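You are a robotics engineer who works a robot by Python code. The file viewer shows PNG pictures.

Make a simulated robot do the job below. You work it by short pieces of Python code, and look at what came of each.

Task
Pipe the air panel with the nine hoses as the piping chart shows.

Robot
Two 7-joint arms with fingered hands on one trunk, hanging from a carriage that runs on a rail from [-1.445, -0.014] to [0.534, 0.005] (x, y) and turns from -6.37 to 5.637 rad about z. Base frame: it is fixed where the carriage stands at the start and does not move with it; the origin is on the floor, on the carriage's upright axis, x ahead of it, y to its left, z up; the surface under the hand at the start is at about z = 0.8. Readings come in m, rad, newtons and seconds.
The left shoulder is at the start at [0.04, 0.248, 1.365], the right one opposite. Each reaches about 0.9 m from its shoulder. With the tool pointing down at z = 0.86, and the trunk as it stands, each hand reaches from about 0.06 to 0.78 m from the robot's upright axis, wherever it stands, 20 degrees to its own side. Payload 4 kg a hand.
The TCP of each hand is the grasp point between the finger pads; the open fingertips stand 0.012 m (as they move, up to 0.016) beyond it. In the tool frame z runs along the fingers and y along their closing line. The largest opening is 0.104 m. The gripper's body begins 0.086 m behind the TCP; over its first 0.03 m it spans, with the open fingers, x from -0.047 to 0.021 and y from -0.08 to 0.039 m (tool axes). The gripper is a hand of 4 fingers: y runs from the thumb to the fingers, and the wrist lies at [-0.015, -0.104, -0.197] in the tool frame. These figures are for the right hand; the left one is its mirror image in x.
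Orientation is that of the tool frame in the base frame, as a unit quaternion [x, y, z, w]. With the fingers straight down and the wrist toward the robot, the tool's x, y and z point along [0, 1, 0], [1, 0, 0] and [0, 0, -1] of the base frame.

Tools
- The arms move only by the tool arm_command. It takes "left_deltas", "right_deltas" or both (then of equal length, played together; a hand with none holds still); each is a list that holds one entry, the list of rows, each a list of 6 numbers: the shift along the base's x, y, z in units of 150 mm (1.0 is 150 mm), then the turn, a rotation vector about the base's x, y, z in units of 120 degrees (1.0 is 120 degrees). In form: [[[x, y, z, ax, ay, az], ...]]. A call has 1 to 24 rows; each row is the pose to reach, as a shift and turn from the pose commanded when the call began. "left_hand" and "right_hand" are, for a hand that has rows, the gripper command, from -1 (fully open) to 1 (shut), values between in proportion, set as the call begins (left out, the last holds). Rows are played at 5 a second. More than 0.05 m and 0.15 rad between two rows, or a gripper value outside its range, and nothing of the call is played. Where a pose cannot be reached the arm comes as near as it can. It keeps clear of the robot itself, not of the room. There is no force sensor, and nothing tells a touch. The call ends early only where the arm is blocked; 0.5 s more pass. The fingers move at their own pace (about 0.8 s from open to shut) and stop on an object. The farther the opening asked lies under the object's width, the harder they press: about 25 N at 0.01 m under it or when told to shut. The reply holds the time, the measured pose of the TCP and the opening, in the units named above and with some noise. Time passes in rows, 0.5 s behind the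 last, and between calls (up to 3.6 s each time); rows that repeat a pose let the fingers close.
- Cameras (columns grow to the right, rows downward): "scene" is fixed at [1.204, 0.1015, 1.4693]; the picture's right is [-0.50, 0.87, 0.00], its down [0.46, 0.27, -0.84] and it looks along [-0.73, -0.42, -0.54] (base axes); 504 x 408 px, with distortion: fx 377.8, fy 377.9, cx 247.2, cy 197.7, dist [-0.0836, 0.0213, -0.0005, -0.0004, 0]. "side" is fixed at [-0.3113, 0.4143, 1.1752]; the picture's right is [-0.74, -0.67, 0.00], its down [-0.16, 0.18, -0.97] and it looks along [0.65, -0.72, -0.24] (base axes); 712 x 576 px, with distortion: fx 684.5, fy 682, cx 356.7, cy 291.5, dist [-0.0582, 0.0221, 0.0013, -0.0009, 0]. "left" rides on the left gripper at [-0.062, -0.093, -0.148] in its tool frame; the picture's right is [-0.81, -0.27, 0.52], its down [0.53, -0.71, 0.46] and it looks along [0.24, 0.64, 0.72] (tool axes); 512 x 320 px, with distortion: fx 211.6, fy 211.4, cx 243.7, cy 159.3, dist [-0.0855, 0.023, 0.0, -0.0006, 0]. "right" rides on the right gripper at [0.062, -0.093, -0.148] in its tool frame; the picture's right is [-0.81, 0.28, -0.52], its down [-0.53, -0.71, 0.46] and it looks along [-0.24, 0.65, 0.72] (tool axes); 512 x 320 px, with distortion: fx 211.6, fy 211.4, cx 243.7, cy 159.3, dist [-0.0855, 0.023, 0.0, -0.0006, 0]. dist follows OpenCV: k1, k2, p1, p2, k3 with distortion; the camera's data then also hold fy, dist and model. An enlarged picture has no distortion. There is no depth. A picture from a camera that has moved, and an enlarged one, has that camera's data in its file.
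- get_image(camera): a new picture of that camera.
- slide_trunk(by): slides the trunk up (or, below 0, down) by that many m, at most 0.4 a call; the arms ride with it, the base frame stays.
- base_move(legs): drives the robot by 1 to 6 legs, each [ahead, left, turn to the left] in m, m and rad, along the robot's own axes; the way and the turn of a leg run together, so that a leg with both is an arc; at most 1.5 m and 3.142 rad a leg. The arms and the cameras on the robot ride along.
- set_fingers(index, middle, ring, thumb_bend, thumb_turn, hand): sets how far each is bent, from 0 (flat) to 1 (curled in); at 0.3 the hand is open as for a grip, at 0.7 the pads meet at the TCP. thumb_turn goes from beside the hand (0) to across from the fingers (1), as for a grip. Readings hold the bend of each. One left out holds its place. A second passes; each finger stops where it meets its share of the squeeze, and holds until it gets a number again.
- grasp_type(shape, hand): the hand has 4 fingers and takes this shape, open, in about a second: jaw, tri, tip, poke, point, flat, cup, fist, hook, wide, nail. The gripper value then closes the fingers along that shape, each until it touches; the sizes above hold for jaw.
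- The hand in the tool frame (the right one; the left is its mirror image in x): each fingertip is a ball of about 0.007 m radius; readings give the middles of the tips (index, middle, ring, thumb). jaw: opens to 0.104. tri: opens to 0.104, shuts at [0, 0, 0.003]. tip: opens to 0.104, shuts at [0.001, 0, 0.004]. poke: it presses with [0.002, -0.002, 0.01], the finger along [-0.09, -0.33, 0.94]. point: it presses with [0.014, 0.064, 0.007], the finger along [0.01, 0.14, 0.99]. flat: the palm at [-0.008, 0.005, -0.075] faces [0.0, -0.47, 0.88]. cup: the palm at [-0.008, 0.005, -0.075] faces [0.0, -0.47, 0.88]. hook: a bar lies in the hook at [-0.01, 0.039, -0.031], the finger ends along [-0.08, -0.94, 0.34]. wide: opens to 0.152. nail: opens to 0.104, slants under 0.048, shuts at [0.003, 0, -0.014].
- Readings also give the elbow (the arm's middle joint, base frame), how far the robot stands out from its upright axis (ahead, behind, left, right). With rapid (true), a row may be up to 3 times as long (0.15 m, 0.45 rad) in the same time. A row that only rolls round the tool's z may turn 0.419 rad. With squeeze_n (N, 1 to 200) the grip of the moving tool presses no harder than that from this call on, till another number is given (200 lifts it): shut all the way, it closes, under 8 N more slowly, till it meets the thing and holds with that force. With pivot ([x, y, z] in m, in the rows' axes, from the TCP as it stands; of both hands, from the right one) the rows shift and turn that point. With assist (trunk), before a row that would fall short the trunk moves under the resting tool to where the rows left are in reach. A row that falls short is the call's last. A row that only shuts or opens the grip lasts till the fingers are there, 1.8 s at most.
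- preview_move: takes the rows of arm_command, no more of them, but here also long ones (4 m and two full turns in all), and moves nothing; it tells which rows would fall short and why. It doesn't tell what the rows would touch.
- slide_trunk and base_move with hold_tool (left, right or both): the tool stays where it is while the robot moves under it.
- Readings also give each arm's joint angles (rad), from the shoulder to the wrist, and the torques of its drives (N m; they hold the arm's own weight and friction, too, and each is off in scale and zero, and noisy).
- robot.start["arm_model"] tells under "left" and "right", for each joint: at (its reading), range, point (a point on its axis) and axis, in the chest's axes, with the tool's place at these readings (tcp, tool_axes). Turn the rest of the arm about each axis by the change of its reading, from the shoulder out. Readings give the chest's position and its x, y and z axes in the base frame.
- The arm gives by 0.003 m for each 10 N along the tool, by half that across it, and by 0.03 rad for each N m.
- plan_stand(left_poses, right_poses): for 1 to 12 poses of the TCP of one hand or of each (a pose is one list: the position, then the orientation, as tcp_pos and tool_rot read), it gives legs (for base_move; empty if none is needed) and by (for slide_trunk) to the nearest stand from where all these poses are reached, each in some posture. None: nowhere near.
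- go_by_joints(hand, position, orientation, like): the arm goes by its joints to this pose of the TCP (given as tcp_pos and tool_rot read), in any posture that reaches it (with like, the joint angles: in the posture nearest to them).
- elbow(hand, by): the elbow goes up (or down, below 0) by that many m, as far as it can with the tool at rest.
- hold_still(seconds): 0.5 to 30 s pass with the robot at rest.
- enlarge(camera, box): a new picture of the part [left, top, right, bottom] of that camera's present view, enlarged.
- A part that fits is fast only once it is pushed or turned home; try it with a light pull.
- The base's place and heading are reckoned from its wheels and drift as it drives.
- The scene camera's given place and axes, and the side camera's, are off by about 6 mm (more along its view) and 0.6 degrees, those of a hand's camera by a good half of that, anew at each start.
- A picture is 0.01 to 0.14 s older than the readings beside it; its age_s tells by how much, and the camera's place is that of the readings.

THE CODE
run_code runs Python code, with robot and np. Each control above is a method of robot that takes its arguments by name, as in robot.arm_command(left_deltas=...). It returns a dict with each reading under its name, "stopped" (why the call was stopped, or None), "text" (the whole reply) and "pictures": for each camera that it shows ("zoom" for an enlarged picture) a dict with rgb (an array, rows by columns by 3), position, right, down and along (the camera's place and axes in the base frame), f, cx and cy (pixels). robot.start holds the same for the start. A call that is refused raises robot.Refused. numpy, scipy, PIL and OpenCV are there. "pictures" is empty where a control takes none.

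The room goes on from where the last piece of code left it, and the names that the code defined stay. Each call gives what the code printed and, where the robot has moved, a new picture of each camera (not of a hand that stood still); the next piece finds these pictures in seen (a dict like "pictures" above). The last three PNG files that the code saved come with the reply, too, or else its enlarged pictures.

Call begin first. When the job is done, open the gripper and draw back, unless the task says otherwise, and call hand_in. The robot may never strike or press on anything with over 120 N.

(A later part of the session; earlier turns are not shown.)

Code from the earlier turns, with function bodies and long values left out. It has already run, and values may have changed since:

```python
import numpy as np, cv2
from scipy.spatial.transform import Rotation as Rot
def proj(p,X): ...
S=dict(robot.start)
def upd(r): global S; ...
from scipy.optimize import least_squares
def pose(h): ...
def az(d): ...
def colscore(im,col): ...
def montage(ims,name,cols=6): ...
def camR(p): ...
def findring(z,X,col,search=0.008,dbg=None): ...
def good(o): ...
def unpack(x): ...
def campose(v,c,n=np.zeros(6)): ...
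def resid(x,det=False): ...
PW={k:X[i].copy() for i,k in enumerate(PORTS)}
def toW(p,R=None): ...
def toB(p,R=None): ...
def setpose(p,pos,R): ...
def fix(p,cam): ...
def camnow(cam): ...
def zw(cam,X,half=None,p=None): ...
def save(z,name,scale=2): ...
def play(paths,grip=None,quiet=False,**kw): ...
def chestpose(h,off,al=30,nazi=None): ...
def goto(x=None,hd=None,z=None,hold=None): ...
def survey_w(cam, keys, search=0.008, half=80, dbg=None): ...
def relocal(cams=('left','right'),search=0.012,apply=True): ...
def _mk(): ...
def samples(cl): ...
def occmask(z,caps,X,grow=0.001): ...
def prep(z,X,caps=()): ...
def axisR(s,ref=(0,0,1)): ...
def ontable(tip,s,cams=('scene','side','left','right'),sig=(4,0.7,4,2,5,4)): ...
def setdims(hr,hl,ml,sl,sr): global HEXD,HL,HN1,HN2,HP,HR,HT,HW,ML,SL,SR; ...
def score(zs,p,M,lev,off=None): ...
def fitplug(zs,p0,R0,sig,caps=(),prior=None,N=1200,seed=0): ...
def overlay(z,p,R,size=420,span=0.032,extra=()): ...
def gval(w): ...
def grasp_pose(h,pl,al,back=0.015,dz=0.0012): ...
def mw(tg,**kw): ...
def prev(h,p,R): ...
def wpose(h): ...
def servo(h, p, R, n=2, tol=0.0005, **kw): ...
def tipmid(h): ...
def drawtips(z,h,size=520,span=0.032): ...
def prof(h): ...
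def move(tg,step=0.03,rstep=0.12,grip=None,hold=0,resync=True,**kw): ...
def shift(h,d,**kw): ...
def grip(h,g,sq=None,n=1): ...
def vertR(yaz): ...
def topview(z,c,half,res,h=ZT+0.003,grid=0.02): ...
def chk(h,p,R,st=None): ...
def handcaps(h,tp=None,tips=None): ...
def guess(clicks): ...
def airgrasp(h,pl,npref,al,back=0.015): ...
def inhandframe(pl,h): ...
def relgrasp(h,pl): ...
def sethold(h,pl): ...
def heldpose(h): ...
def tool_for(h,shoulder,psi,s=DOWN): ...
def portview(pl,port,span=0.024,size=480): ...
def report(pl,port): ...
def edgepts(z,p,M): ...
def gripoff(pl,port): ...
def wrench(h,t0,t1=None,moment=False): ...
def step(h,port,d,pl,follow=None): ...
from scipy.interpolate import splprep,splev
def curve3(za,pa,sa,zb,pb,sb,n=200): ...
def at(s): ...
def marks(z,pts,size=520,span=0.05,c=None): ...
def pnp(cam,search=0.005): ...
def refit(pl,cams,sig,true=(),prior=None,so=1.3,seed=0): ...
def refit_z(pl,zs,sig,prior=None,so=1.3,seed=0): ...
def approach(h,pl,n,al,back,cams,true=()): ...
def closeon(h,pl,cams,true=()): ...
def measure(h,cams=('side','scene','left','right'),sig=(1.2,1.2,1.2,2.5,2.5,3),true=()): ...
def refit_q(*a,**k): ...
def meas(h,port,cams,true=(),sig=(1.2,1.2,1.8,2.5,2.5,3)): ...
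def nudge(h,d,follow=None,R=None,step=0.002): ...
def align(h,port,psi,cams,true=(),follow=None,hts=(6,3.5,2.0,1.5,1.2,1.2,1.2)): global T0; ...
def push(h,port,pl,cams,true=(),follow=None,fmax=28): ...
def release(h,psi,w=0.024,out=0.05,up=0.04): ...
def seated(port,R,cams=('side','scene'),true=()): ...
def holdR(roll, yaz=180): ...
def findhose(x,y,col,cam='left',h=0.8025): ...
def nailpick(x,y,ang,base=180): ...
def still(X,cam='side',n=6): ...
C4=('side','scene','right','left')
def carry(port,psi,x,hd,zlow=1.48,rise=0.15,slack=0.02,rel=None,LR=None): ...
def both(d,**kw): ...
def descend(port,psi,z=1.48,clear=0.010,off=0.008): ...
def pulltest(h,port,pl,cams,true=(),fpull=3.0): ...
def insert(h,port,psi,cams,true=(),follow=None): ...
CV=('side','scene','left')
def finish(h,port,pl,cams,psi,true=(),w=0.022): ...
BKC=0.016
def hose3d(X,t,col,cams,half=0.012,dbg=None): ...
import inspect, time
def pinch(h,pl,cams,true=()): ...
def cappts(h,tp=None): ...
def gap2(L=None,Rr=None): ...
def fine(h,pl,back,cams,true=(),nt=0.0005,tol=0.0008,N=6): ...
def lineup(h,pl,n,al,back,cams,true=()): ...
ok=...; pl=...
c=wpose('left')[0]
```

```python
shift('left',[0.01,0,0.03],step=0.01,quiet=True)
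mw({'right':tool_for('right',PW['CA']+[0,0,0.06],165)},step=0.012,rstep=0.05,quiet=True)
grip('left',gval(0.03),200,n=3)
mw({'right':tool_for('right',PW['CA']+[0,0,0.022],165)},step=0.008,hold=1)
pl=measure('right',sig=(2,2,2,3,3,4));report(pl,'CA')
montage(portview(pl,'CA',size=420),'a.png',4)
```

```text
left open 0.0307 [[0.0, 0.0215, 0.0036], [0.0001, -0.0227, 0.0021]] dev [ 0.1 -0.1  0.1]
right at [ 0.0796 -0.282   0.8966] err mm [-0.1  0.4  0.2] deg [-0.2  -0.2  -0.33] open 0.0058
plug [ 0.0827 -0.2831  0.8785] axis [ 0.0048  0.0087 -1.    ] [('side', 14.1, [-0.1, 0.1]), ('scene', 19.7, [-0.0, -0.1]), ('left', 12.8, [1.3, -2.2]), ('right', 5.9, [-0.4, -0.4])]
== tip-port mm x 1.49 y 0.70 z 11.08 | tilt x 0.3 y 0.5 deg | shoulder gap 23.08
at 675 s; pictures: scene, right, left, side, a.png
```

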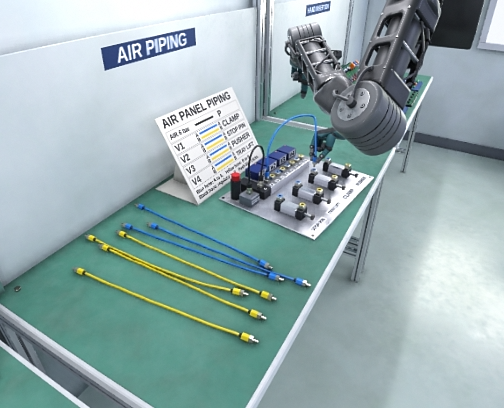

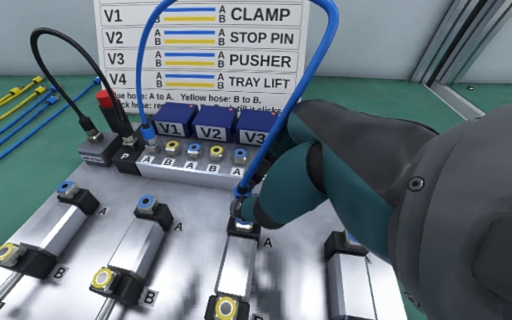

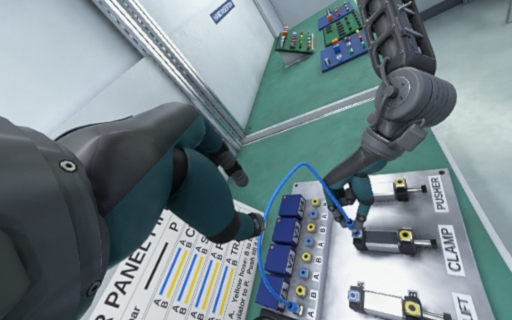

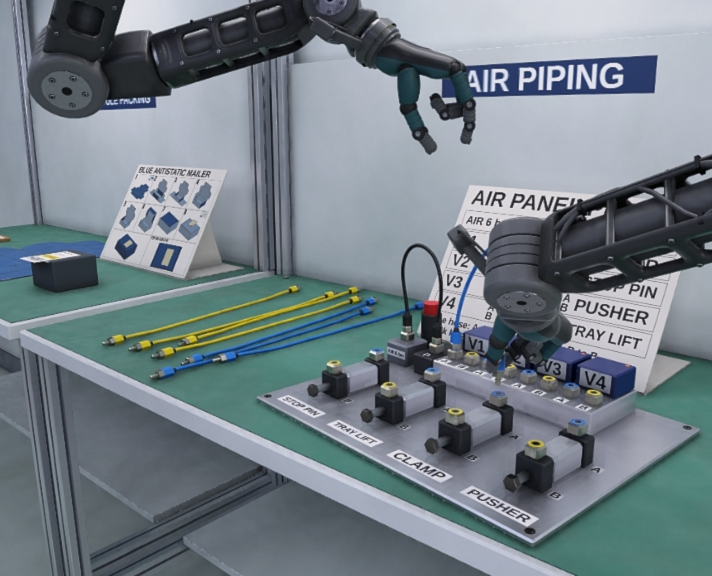

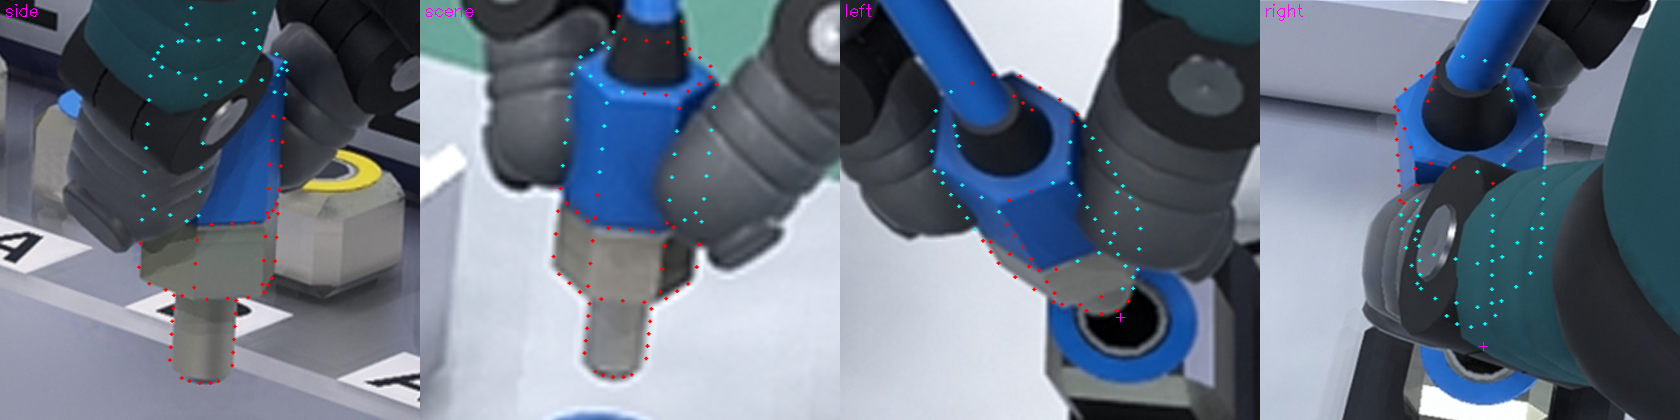

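```python
pl,st,ims=insert('right','CA',165,CV,(),None);print(st)
montage(ims,'a.png',3)
```

```text
tip -0.56 -0.24   5.37 tilt -0.5 -0.9  [('side', 11.9, [-0.1, 0.1]), ('scene', 20.2, [-0.1, -0.1]), ('left', 12.3, [1.3, -1.9])]
   tip -0.01 -0.40   4.57 tilt  0.3 -0.8  [('side', 15.3, [-0.1, 0.1]), ('scene', 20.8, [-0.1, -0.1]), ('left', 12.0, [0.9, -1.8])]
   tip  0.30 -0.25   0.66 tilt  0.4 -0.5  [('side', 14.5, [-0.1, 0.0]), ('scene', 18.1, [-0.0, -0.1]), ('left', 12.9, [1.1, -1.9])]
cmd [-0.2  0.2 -2.7] moved [-0.3 -0.7 -1.4] F [ 1.3 -0.4 -1. ]   tip -0.03 -0.15  -1.41 tilt -0.3 -1.0  [('side', 10.9, [-0.1, 0.0]), ('scene', 16.6, [-0.1, -0.0]), ('left', 12.3, [1.5, -1.8])]
cmd [ 0.   0.1 -2.5] moved [ 0.1  1.4 -1.4] F [-0.2  0.9  3.4]   tip -0.11 -0.14  -2.44 tilt -0.4 -0.6  [('side', 11.8, [-0.1, 0.1]), ('scene', 16.8, [-0.1, -0.1]), ('left', 11.9, [1.2, -2.1])]
cmd [ 0.1  0.1 -2.5] moved [-0.2 -0.5 -1.8] F [-0.3  0.4  3.3]   tip -0.11  0.43  -4.72 tilt -0.6  0.1  [('side', 9.4, [-0.0, 0.1]), ('scene', 14.9, [-0.1, -0.0]), ('left', 11.6, [1.5, -1.6])]
cmd [-0.2 -0.3 -3. ] moved [ 0.5  0.7 -1.8] F [-0.1  0.5  6.7]   tip -0.02  0.35  -5.87 tilt -1.6  0.6  [('side', 9.9, [-0.0, 0.2]), ('scene', 17.5, [-0.1, -0.1]), ('left', 13.5, [1.3, -1.5])]
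cmd [-0.6 -0.1 -3. ] moved [-0.9 -1.3 -1.8] F [0.3 0.5 9.2]   tip -0.36  0.61  -7.05 tilt -2.4  2.0  [('side', 8.4, [-0.0, 0.0]), ('scene', 16.5, [-0.1, -0.0]), ('left', 13.3, [1.1, -1.7])]
cmd [-0.6  0.3 -3. ] moved [ 0.4  0.1 -1.5] F [ 0.3 -0.8 13.1]   tip  0.43 -0.04  -7.90 tilt -0.7  1.6  [('side', 9.0, [-0.0, 0.1]), ('scene', 21.7, [-0.1, -0.1]), ('left', 11.8, [1.5, -1.1])]
cmd [-0.6  0.6 -3. ] moved [-0.1  0.5 -3. ] F [-0.7  0.3 10.9]   tip  0.03  0.27 -11.55 tilt  0.3  1.2  [('side', 9.8, [-0.0, 0.0]), ('scene', 18.8, [-0.1, -0.1]), ('left', 12.5, [1.1, -1.5])]
home
seat F [-0.6  0.7 15.7]   tip  0.44  0.24 -11.79 tilt  1.3  0.7  [('side', 9.0, [-0.0, -0.0]), ('scene', 14.9, [-0.0, 0.0]), ('left', 10.5, [1.7, -1.3])]
up 6.0 F [ 0.5 -1.9  3.1]; up 2.7 F [ 1.1 -1.6 -0.9]; up 1.5 F [ 2.1 -1.5 -3.6]; 
   tip  0.27 -0.10 -11.51 tilt  2.0 -2.1  [('side', 11.2, [-0.0, -0.0]), ('scene', 16.9, [0.0, 0.1]), ('left', 10.1, [1.9, -1.6])]
   tip  0.34 -0.70 -11.41 tilt  1.5 -3.5  [('side', 11.5, [-0.0, -0.0]), ('scene', 14.6, [-0.0, 0.0]), ('left', 10.0, [1.3, -1.5])]
reseat F [1.  0.6 4. ] HELD
held
at 686 s; pictures: scene, right, side, a.png
```

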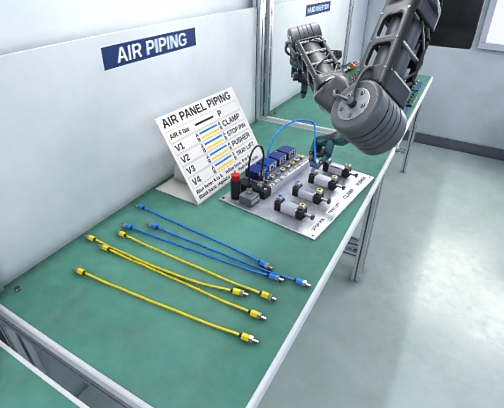

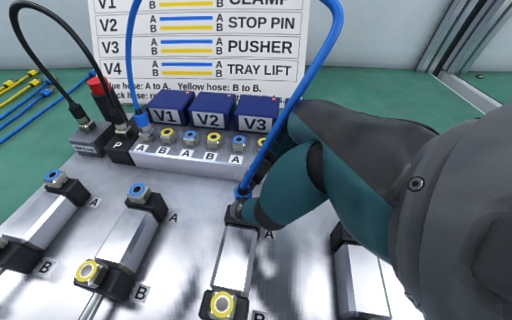

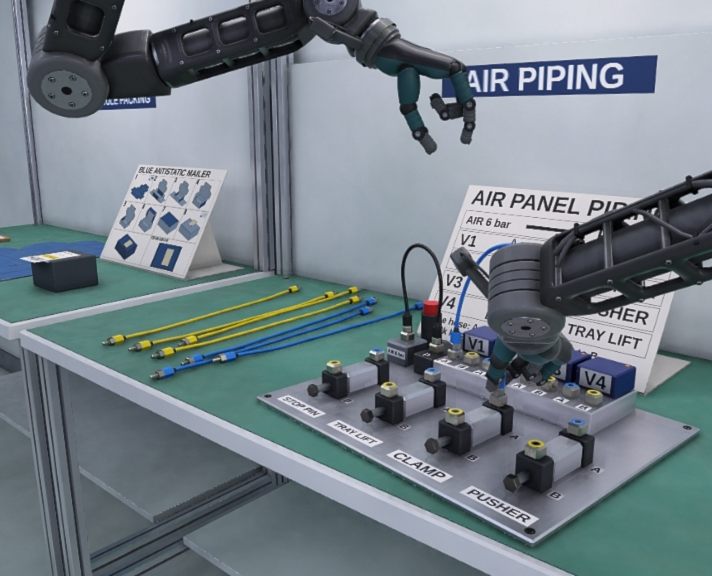

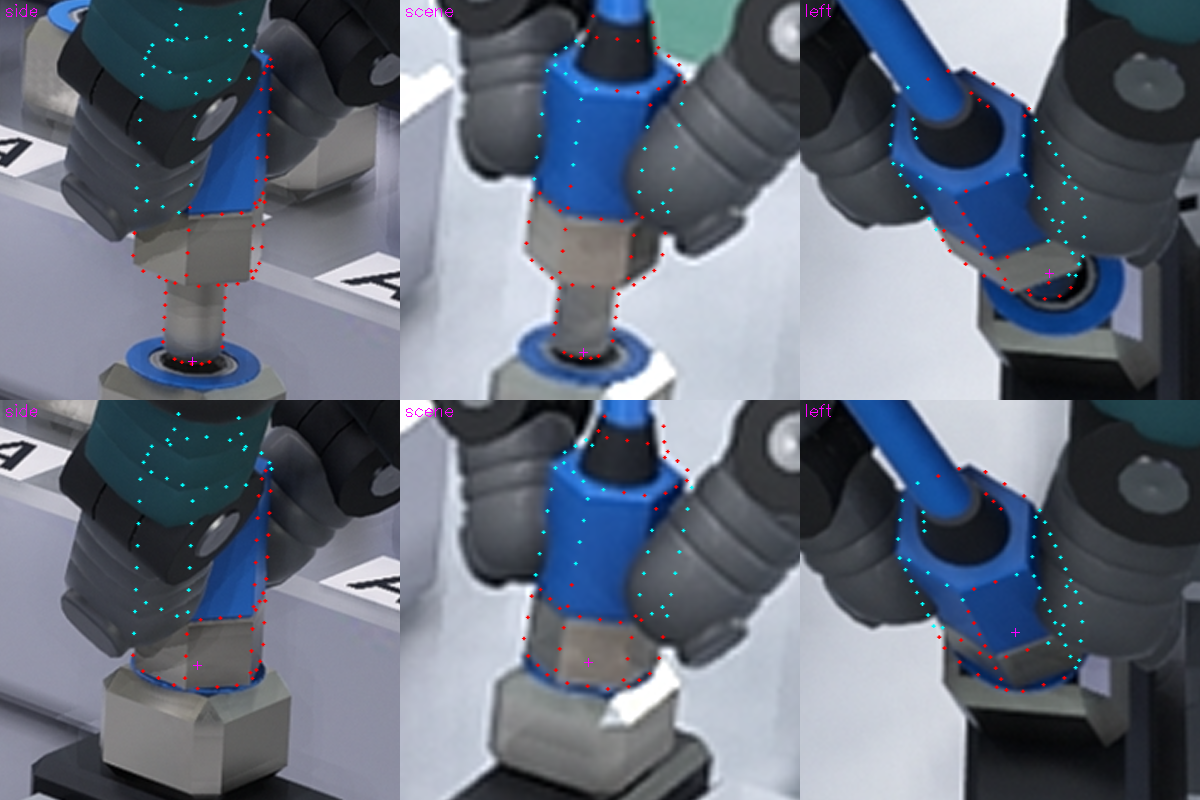

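```python
pl=finish('right','CA',pl,CV,165)
shift('right',az(150)*0.04+[0,0,0.025],step=0.008,quiet=True)
shift('right',az(150)*0.06+[0,0,0.05],step=0.012)
upd(robot.hold_still(seconds=2))
q=seated('CA',pl[1],('side','scene','right','left'))
c=(PW['1A']+PW['CA'])/2+[0,0,0.08]
montage([marks(zw(k,c,half=hf),[c],span=0.16,size=640) for k,hf in(('side',160),('scene',80),('left',120))],'a.png',3)
```

```text
final F [-0.1  0.1  8.9]   tip  0.58 -0.27 -11.61 tilt  1.0 -1.1  [('side', 11.1, [-0.0, 0.0]), ('scene', 16.3, [-0.0, -0.0]), ('left', 11.5, [1.8, -1.3])]
right open 0.0227 [[0.0001, 0.0183, 0.0041], [0.0005, -0.0181, 0.0024]] dev [-0.3  0.4 -1.4]
right at [-0.0203 -0.2295  0.9566] err mm [1.  0.  0.2] deg [0. 0. 0.] open 0.0226
CA gap 0.26 plug [ 0.0813 -0.2838  0.8557] axis [ 0.0105 -0.0333 -0.9994] [('side', 23.5, [-0.1, -0.0]), ('scene', 25.6, [-0.0, 0.0]), ('right', 23.2, [0.7, -1.0]), ('left', 25.7, [1.4, -1.9])]
at 696 s; pictures: scene, right, side, a.png
```

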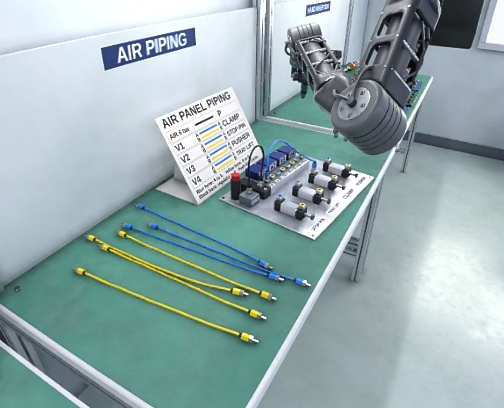

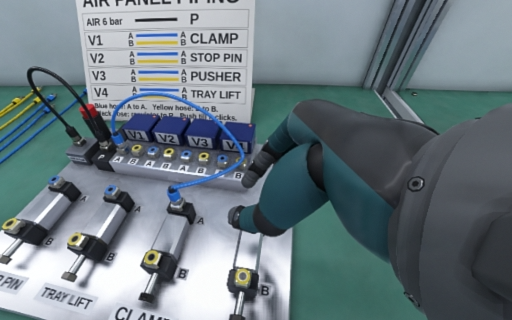

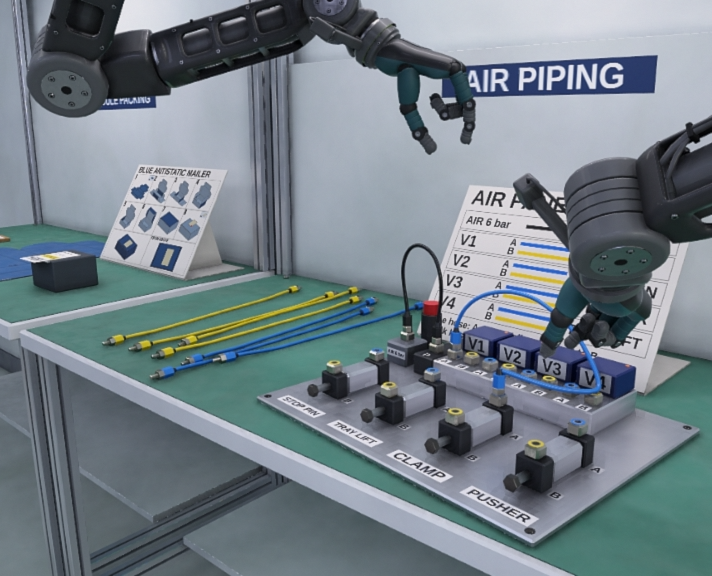

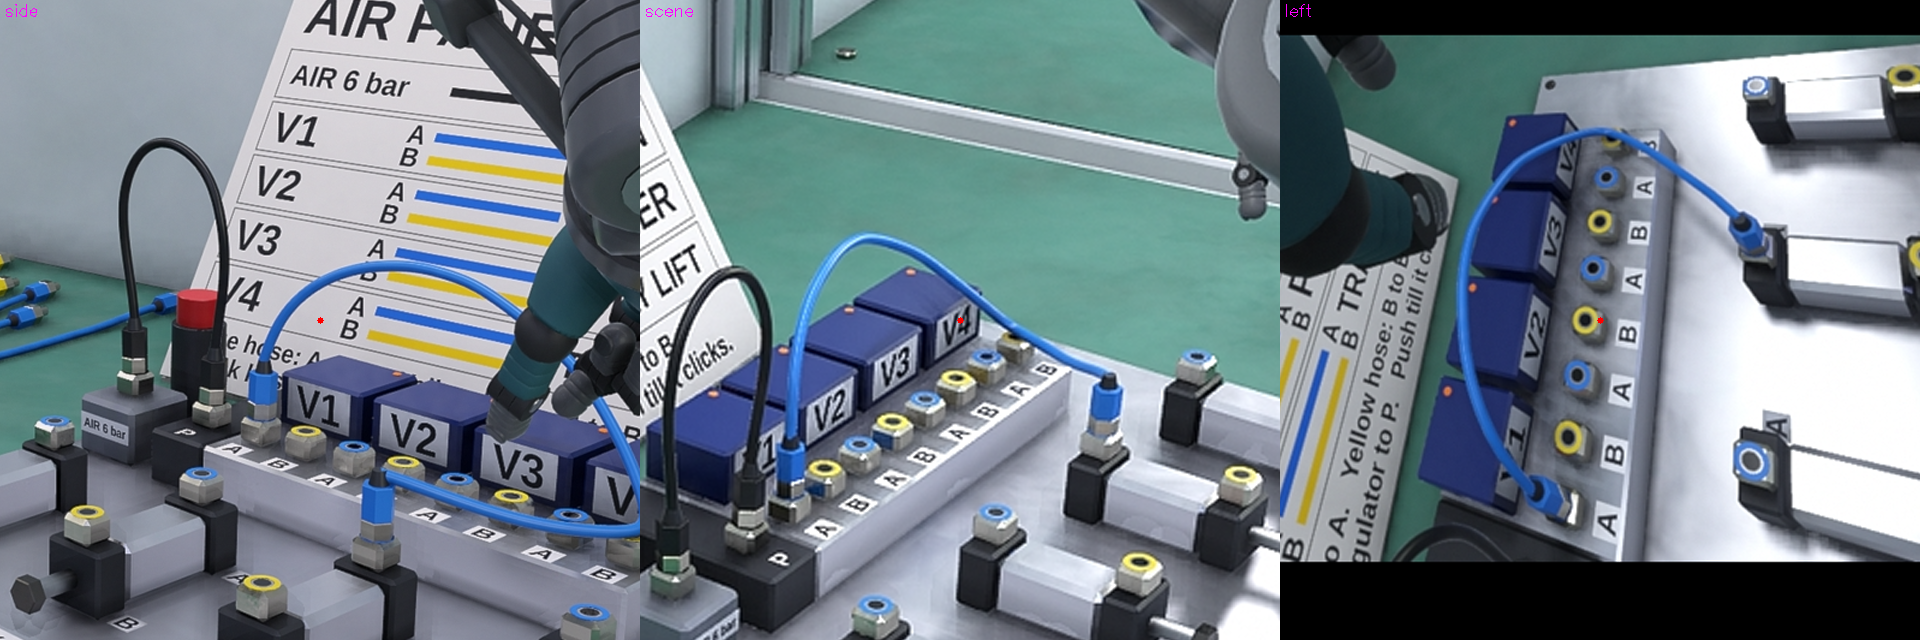

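```python
shift('right',[-0.06,0.0,0.07],step=0.02)
c=np.array([0.12,-0.36,0.90])
zA=zw('side',c,half=130);zB=zw('scene',c,half=55);zC=zw('left',c,half=100);zD=zw('right',c,half=110)
save(zA,'a.png',2);save(zB,'b.png',2);save(zC,'c.png',2)
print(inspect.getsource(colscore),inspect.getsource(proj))
```

```text
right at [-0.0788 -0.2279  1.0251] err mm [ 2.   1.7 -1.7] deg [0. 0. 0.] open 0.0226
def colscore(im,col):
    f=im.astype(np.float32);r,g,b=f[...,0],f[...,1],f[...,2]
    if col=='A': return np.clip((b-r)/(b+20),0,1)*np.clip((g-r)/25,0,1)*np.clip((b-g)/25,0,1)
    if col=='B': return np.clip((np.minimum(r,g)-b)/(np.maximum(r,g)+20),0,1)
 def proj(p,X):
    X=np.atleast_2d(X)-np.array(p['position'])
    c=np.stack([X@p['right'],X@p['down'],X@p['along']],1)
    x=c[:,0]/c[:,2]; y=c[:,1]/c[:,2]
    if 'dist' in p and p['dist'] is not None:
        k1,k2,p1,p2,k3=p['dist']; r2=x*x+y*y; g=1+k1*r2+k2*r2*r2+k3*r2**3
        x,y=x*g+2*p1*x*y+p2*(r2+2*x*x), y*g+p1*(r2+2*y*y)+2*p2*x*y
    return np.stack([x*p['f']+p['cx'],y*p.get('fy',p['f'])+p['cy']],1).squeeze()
at 697 s; pictures: scene, right, side, a.png, b.png, c.png
```

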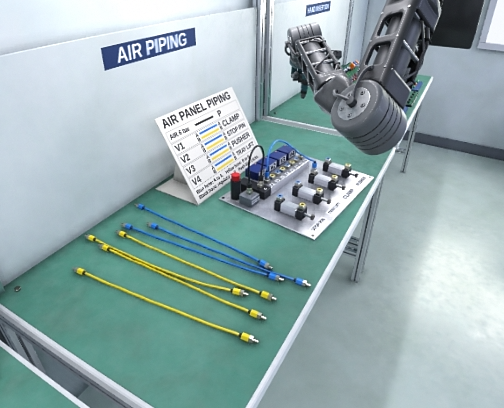

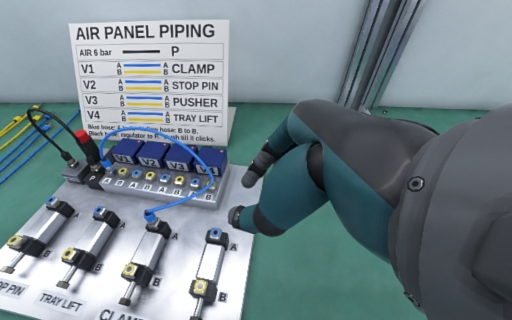

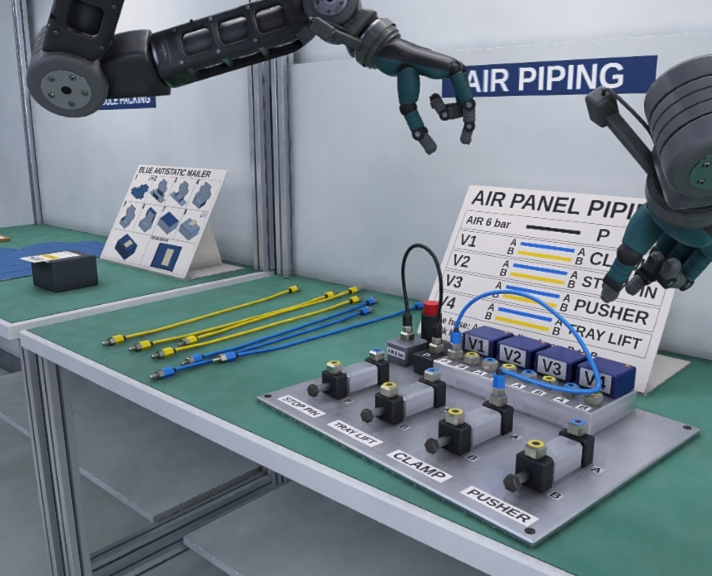

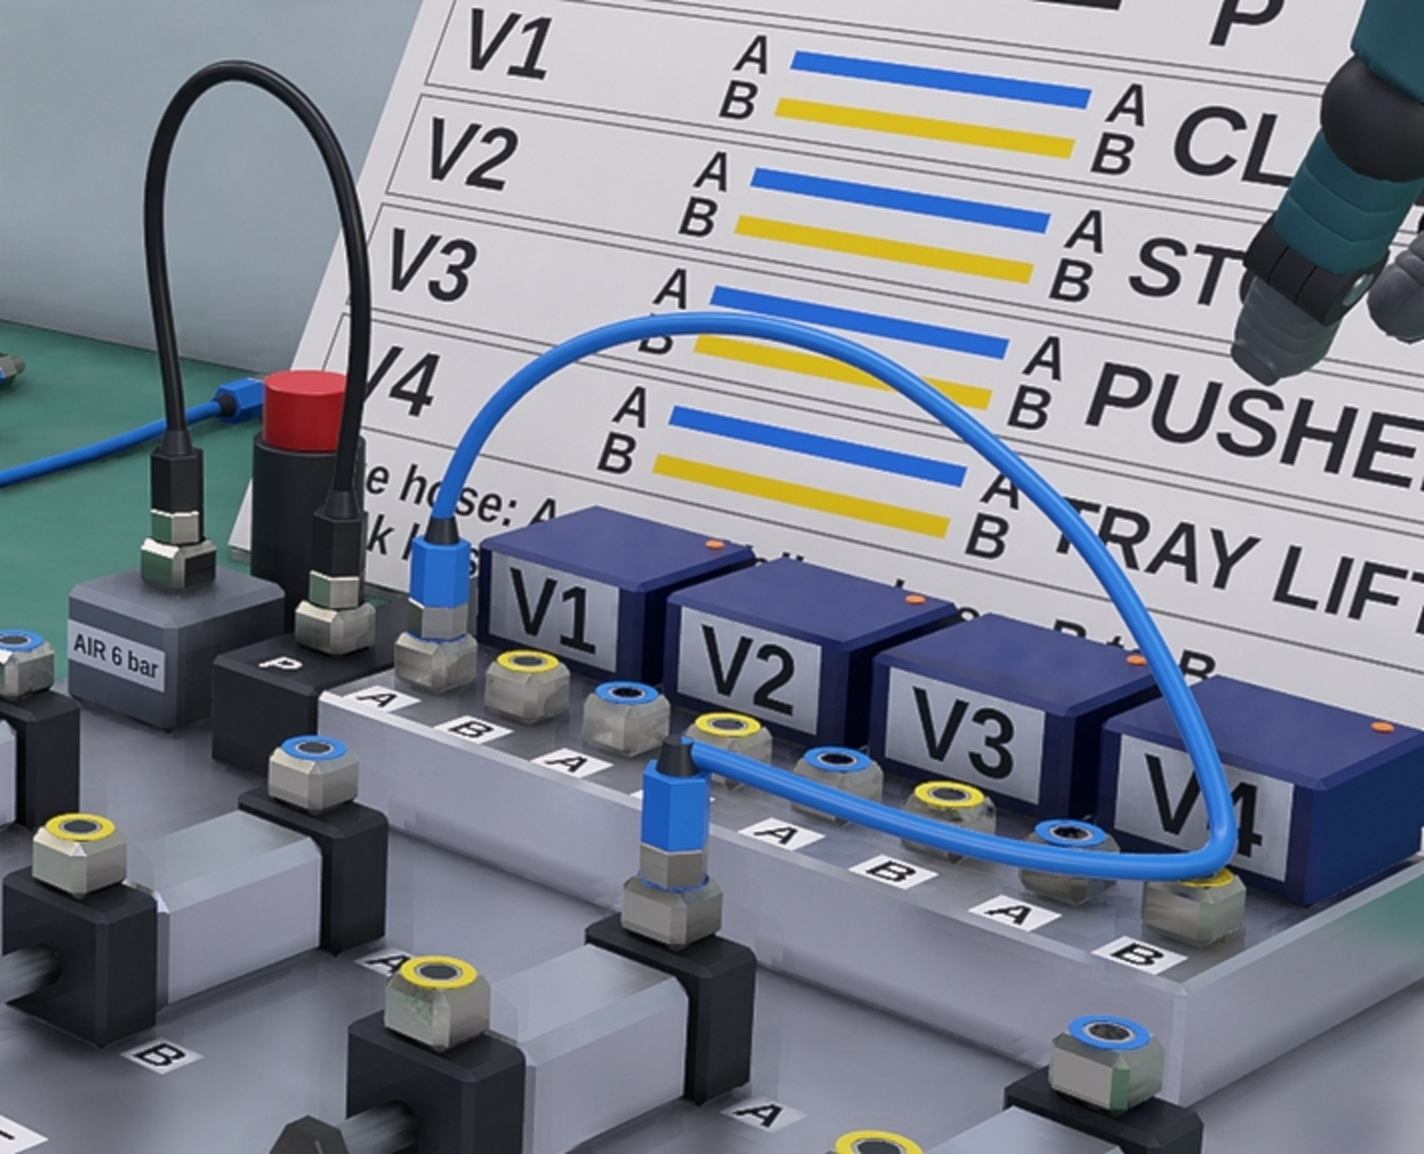

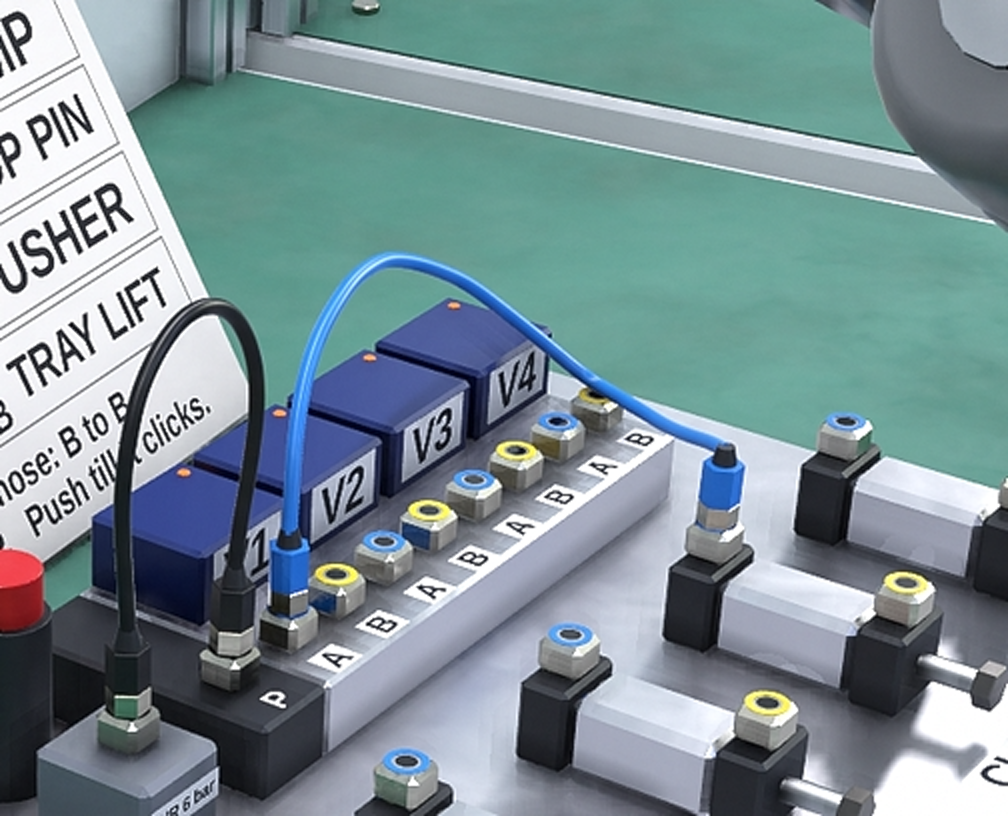

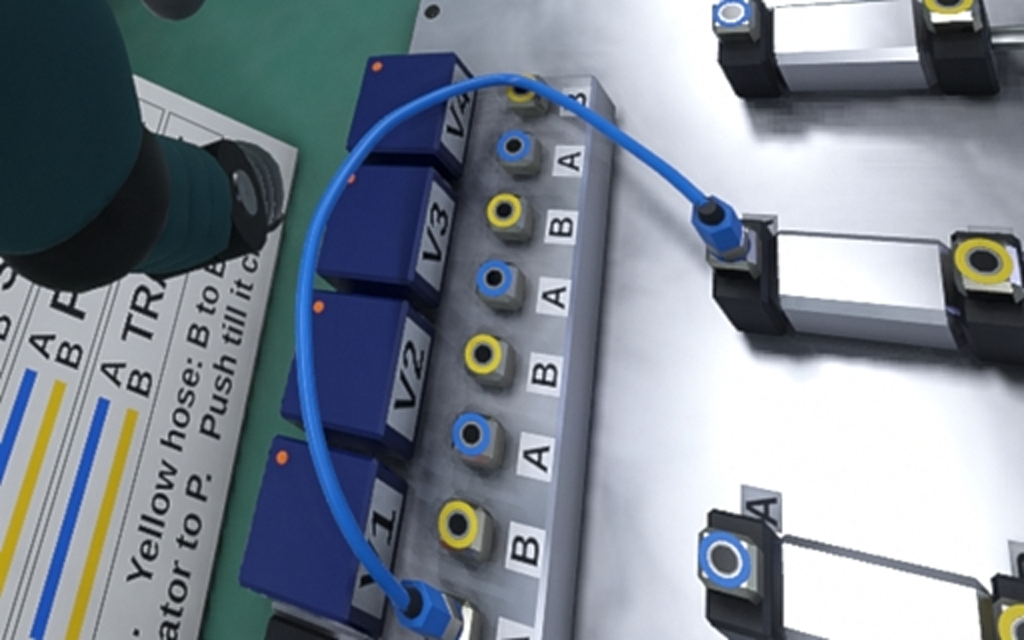

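```python
pa=[(441,520),(455,465),(500,395),(580,345),(680,322),(780,330),(880,372),(990,450),(1090,555),(1160,660),(1210,770),(1224,840),(1200,868),(1110,868),(1000,852),(880,815),(770,778),(682,748)]
pc=[(412,598),(370,555),(325,475),(305,360),(308,260),(335,190),(385,130),(445,92),(505,79),(560,97),(640,150),(708,207)]
PB1,sB1=curve3(zA,pa,2,zC,pc,2);print(sB1[-1])
def resamp(P,n):
    s=np.r_[0,np.cumsum(np.linalg.norm(np.diff(P,axis=0),axis=1))];t=np.linspace(0,s[-1],n);return np.stack([np.interp(t,s,P[:,k]) for k in range(3)],1)
Q=resamp(PB1,22);print(np.round(Q,3))
T=np.diff(Q,axis=0);T/=np.linalg.norm(T,axis=1)[:,None];print(np.round(np.degrees(np.arccos((T[1:]*T[:-1]).sum(1))),0),T[0])
im=zB['rgb'].copy()
for u in proj(zB,Q): cv2.circle(im,(int(u[0]),int(u[1])),2,(255,0,0),-1)
save(im,'a.png',2)
```

```text
0.421558213387078
[[ 0.218 -0.393  0.893]
 [ 0.212 -0.396  0.912]
 [ 0.201 -0.402  0.928]
 [ 0.185 -0.407  0.939]
 [ 0.166 -0.41   0.946]
 [ 0.147 -0.412  0.95 ]
 [ 0.127 -0.415  0.948]
 [ 0.108 -0.417  0.943]
 [ 0.089 -0.416  0.936]
 [ 0.071 -0.415  0.927]
 [ 0.054 -0.411  0.917]
 [ 0.038 -0.402  0.909]
 [ 0.023 -0.394  0.898]
 [ 0.01  -0.387  0.885]
 [-0.002 -0.38   0.87 ]
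 [-0.005 -0.365  0.859]
 [ 0.005 -0.348  0.859]
 [ 0.018 -0.333  0.862]
 [ 0.032 -0.319  0.867]
 [ 0.047 -0.307  0.873]
 [ 0.061 -0.295  0.88 ]
 [ 0.076 -0.283  0.886]]
[18. 20. 14. 12. 14. 12.  8.  7.  7. 17. 10.  8.  7. 36. 52. 16.  6.  6.  2.  1.] [-0.3    -0.1795  0.9369]
at 697 s; pictures: a.png
```

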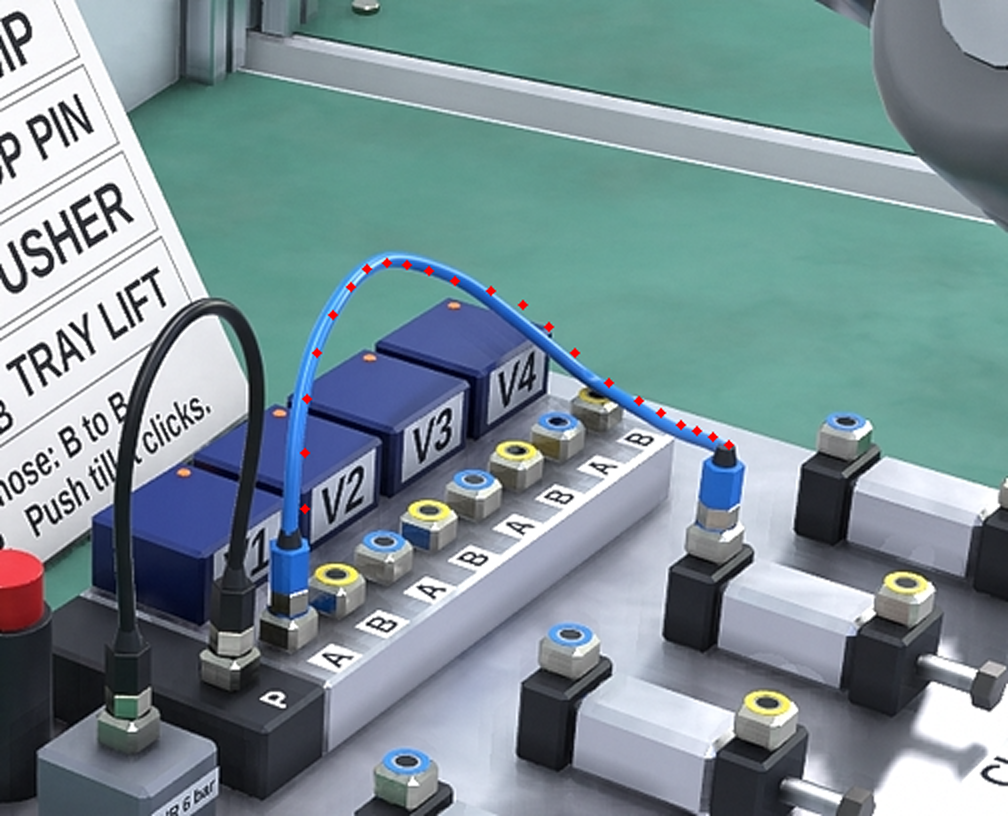

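```python
from scipy.optimize import minimize
NS=21
def rod(a,b,gam,L=0.425,init=None,t0=(0,0,1),floor=0.858,t1=None,extra=None):
    # clamped at a (tangent t0), pinned at b, twist free; energy per EI
    l=L/NS;a=np.array(a,float);b=np.array(b,float);t0=np.array(t0,float)
    def E(v):
        V=v.reshape(NS,3);nv=np.linalg.norm(V,axis=1)[:,None];T=V/nv;P=a+np.r_[[np.zeros(3)],np.cumsum(T*l,0)]
        D=np.diff(np.r_[[t0],T],axis=0);k=np.ones(NS)/l;k[0]*=2
        e=0.5*(k*(D**2).sum(1)).sum();gD=k[:,None]*D;gT=gD-np.r_[gD[1:],[np.zeros(3)]]
        if t1 is not None: d=T[-1]-t1;e+=(d@d)/l;gT[-1]+=2*d/l
        gP=np.zeros_like(P);e+=gam*l*P[1:-1,2].sum();gP[1:-1,2]+=gam*l
        r=P[-1]-b;e+=0.5*3e5*r@r;gP[-1]+=3e5*r
        pen=np.clip(floor-P[:,2],0,None);e+=0.5*3e4*(pen**2).sum();gP[:,2]-=3e4*pen
        if extra is not None: e2,g2=extra(P);e+=e2;gP+=g2
        gT=gT+l*np.cumsum(gP[:0:-1],0)[::-1];g=(gT-T*(gT*T).sum(1)[:,None])/nv
        return e+0.5*((nv-1)**2).sum(),(g+(nv-1)*T).ravel()
    T=np.diff(resamp(init,NS+1),axis=0);T/=np.linalg.norm(T,axis=1)[:,None]
    o=minimize(E,T.ravel(),jac=True,method='L-BFGS-B',options=dict(maxiter=4000,maxfun=8000,ftol=1e-13,gtol=1e-7))
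    V=o.x.reshape(NS,3);T=V/np.linalg.norm(V,axis=1)[:,None];return a+np.r_[[np.zeros(3)],np.cumsum(T*l,0)],o.fun
def archinit(a,b,lean,L=0.425):
    d=b-a;n=np.cross([0,0,1],d);n/=np.linalg.norm(n);t=np.linspace(0,1,30)[:,None];h=np.sqrt(L**2-d@d)/2*0.95
    return a+d*(1-np.cos(np.pi*t))/2+np.sin(np.pi*t)*h*(np.array([0,0,1])*np.cos(np.radians(lean))+n*np.sin(np.radians(lean)))
BOOT=np.array([0,0,0.035])
# long leg of B1 only: from 1A to the kink, pinned there
Qk=resamp(PB1[sB1<=0.297],NS+1)
for gam in(100,200,300,450,600,900):
    P,e=rod(PW['1A']+BOOT,Qk[-1],gam,0.301,Qk,floor=0);print(gam,np.round(P[:,2].max(),3),np.round(np.abs(P-Qk).mean()*1e3,1),np.round(P[10],3),np.round(Qk[10],3))
PAIRS={'1A':'CA','1B':'CB','2A':'SA','2B':'SB','3A':'PA','3B':'PB','4A':'TA','4B':'TB'}
for gam in(150,300,450):
  print('gam',gam)
  for v,c in PAIRS.items():
    a=PW[v]+BOOT;b=PW[c]+BOOT;P,e=rod(a,b,gam,init=archinit(a,b,8));d=b-a;n=np.cross([0,0,1],d);n/=np.linalg.norm(n)
    print(' ',v,'span %.3f top %.3f side %.3f low %.3f'%(np.linalg.norm(d),P[:,2].max(),np.abs((P-a)@n).max(),P[3:,2].min()))
```

```text
100 0.958 11.5 [ 0.118 -0.384  0.954] [ 0.107 -0.417  0.943]
200 0.958 11.5 [ 0.118 -0.384  0.954] [ 0.107 -0.417  0.943]
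300 0.958 11.5 [ 0.118 -0.384  0.954] [ 0.107 -0.417  0.943]
450 0.958 11.5 [ 0.118 -0.384  0.954] [ 0.107 -0.417  0.943]
600 0.958 11.5 [ 0.118 -0.384  0.954] [ 0.107 -0.417  0.943]
900 0.958 11.5 [ 0.119 -0.384  0.953] [ 0.107 -0.417  0.943]
gam 150
  1A span 0.180 top 1.053 side 0.000 low 0.890
  1B span 0.213 top 1.047 side 0.000 low 0.890
  2A span 0.163 top 1.055 side 0.000 low 0.890
  2B span 0.240 top 1.040 side 0.000 low 0.890
  3A span 0.164 top 1.056 side 0.000 low 0.890
  3B span 0.202 top 1.049 side 0.000 low 0.891
  4A span 0.179 top 1.053 side 0.000 low 0.890
  4B span 0.254 top 1.036 side 0.000 low 0.890
gam 300
  1A span 0.180 top 1.020 side 0.098 low 0.890
  1B span 0.213 top 1.030 side 0.070 low 0.890
  2A span 0.163 top 1.015 side 0.109 low 0.890
  2B span 0.240 top 1.037 side 0.025 low 0.890
  3A span 0.164 top 1.015 side 0.109 low 0.890
  3B span 0.202 top 1.027 side 0.081 low 0.891
  4A span 0.179 top 1.020 side 0.099 low 0.890
  4B span 0.254 top 1.035 side 0.000 low 0.890
gam 450
  1A span 0.180 top 0.961 side 0.141 low 0.878
  1B span 0.213 top 0.963 side 0.133 low 0.885
  2A span 0.163 top 0.959 side 0.144 low 0.874
  2B span 0.240 top 0.965 side 0.124 low 0.888
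  3A span 0.164 top 0.960 side 0.144 low 0.874
  3B span 0.202 top 0.962 side 0.136 low 0.883
  4A span 0.179 top 0.961 side 0.141 low 0.878
  4B span 0.254 top 0.966 side 0.119 low 0.890
at 697 s; pictures: none, as the robot has not moved
```

```python
pb_=[(290,537),(295,440),(310,345),(345,280),(395,260),(450,277),(510,318),(560,358),(600,385),(660,420),(725,448)]
def dens(p,s,n=400):
    p=(np.array(p,float)+.5)/s-.5;t,_=splprep(p.T,s=0,k=3);return np.array(splev(np.linspace(0,1,n),t)).T
views=[(zA,dens(pa,2)),(zB,dens(pb_,2)),(zC,dens(pc,2))]
def shoot(x,N=43):
    L=x[12];l=L/N;t=Rot.from_rotvec([x[0],x[1],0]).apply([0,0,1.]) if False else np.array([np.cos(x[1])*np.cos(x[0]),np.cos(x[1])*np.sin(x[0]),np.sin(x[1])])
    F=np.array(x[2:5])*50;M=np.zeros(3);p=PW['CA']+BOOT;P=[p];T=[]
    for i in range(N):
        s=(i+1)*l;p=p+t*l;P.append(p);T.append(t);M=M+np.cross(-t*l,F)
        F=F+np.array([0,0,-x[5]*100*l])+np.array([0,0,x[6]*50])*np.exp(-0.5*((s-0.125)/0.006)**2)*l/(0.006*2.5066)
        w=-M*l+np.array(x[7:10])*np.exp(-0.5*((s-x[10])/x[11])**2)*l/(x[11]*2.5066)
        t=Rot.from_rotvec(w).apply(t)
    return np.array(P),np.array(T),M,t
def res(x,gfix=None):
    P,T,M,t=shoot(x);r=[]
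    for z,D in views:
        u=proj(z,P);d=np.linalg.norm(u[:,None]-D[None],axis=2);j=np.clip(d.argmin(1),1,len(D)-2);tt=D[j+1]-D[j-1];tt/=np.linalg.norm(tt,axis=1)[:,None]
        e=(u-D[j]);r.append((e[:,0]*tt[:,1]-e[:,1]*tt[:,0])/z['f']*np.linalg.norm(P[20]-z['position'])*1e3)
    r.append((P[-1]-PW['1A']-BOOT)*1e3*2);r.append([(x[10]-0.128)*300,(x[11]-0.01)*300,(x[12]-0.425)*300,np.dot(x[7:10],T[12])*3])
    if gfix is not None: r.append([(x[5]-gfix)*100])
    return np.concatenate(r)
Qr=resamp(PB1[::-1],44)
x0=np.array([np.radians(-140),-0.3,0,0,0.5,3,0.3,0,0,1.5,0.128,0.01,0.425])
o=least_squares(lambda x:np.r_[(shoot(x)[0]-Qr).ravel()*1e3,(x[10]-0.128)*300,(x[11]-0.01)*1000,(x[12]-0.425)*300],x0,x_scale=[1]*10+[0.01]*3)
o2=least_squares(res,o.x,x_scale=[1]*10+[0.01]*3);P,T,M,t=shoot(o2.x);print(np.round(o2.x,3),np.sqrt(np.mean(o2.fun**2)),'base tangent',np.round(-t,2),'M',M)
for g in(1,2,3,4,5,7):
    o3=least_squares(res,o2.x,x_scale=[1]*10+[0.01]*3,args=(g,));print(g*100,round(np.sqrt(np.mean(o3.fun**2)),3),np.round(o3.x[6],2),np.round(-shoot(o3.x)[3],2))
```

```text
[-2.521 -0.389  0.541 -0.345  0.878  4.577  0.475 -0.959  0.645  1.157  0.13   0.017  0.436] 1.6285920060876313 base tangent [-0.02 -0.12  0.99] M [  2.9139 -15.4189  -0.6492]
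100 1.894 -0.96 [-0.13 -0.27  0.95]
200 1.779 -0.54 [-0.11 -0.23  0.97]
300 1.687 -0.13 [-0.08 -0.19  0.98]
400 1.632 0.26 [-0.04 -0.14  0.99]
500 1.628 0.63 [-0.   -0.1   0.99]
700 1.806 1.37 [ 0.08 -0.02  1.  ]
at 697 s; pictures: none, as the robot has not moved
```

```python
GAM=450
def plan_img(curves,title='',size=(640,520),pts=()):
    im=np.full((size[1],size[0],3),255,np.uint8);k=size[0]/0.64
    f=lambda p:(int((0.46-p[0])*k),int((p[1]+0.58)*k))
    for n,p in PW.items():
        cv2.circle(im,f(p),int(0.008*k),(120,120,120),1);cv2.putText(im,n,(f(p)[0]-8,f(p)[1]+22),0,0.35,(0,0,0),1)
    cv2.circle(im,f((0.313,-0.464)),int(0.011*k),(255,0,0),-1)
    for P,col in curves:
        for i in range(len(P)-1): cv2.line(im,f(P[i]),f(P[i+1]),col,int(np.clip((P[i,2]-0.85)*45,1,7)),cv2.LINE_AA)
    for p,r,col in pts: cv2.circle(im,f(p),max(1,int(r*k)),col,1)
    cv2.putText(im,title,(5,15),0,0.5,(0,0,0),1);return im
VAR={};ims=[]
for v,c in PAIRS.items():
    cs=[]
    for cl in('v','c'):
        a,b=(PW[v]+BOOT,PW[c]+BOOT) if cl=='v' else (PW[c]+BOOT,PW[v]+BOOT)
        for sd in(1,-1):
            P,e=rod(a,b,GAM,0.43,init=archinit(a,b,50*sd,0.43));side='+' if (P.mean(0)-(a+b)/2)@np.cross(PW[c]-PW[v],[0,0,1])>0 else '-'
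            VAR[v,cl,side]=P;cs.append((P,(0,80,255) if cl=='v' else (230,140,0)))
    ims.append(plan_img(cs,v+'  blue: clamped at valve, orange: clamped at cylinder',size=(480,430)))
montage(ims,'a.png',4)
```

```text
at 697 s; pictures: a.png
```

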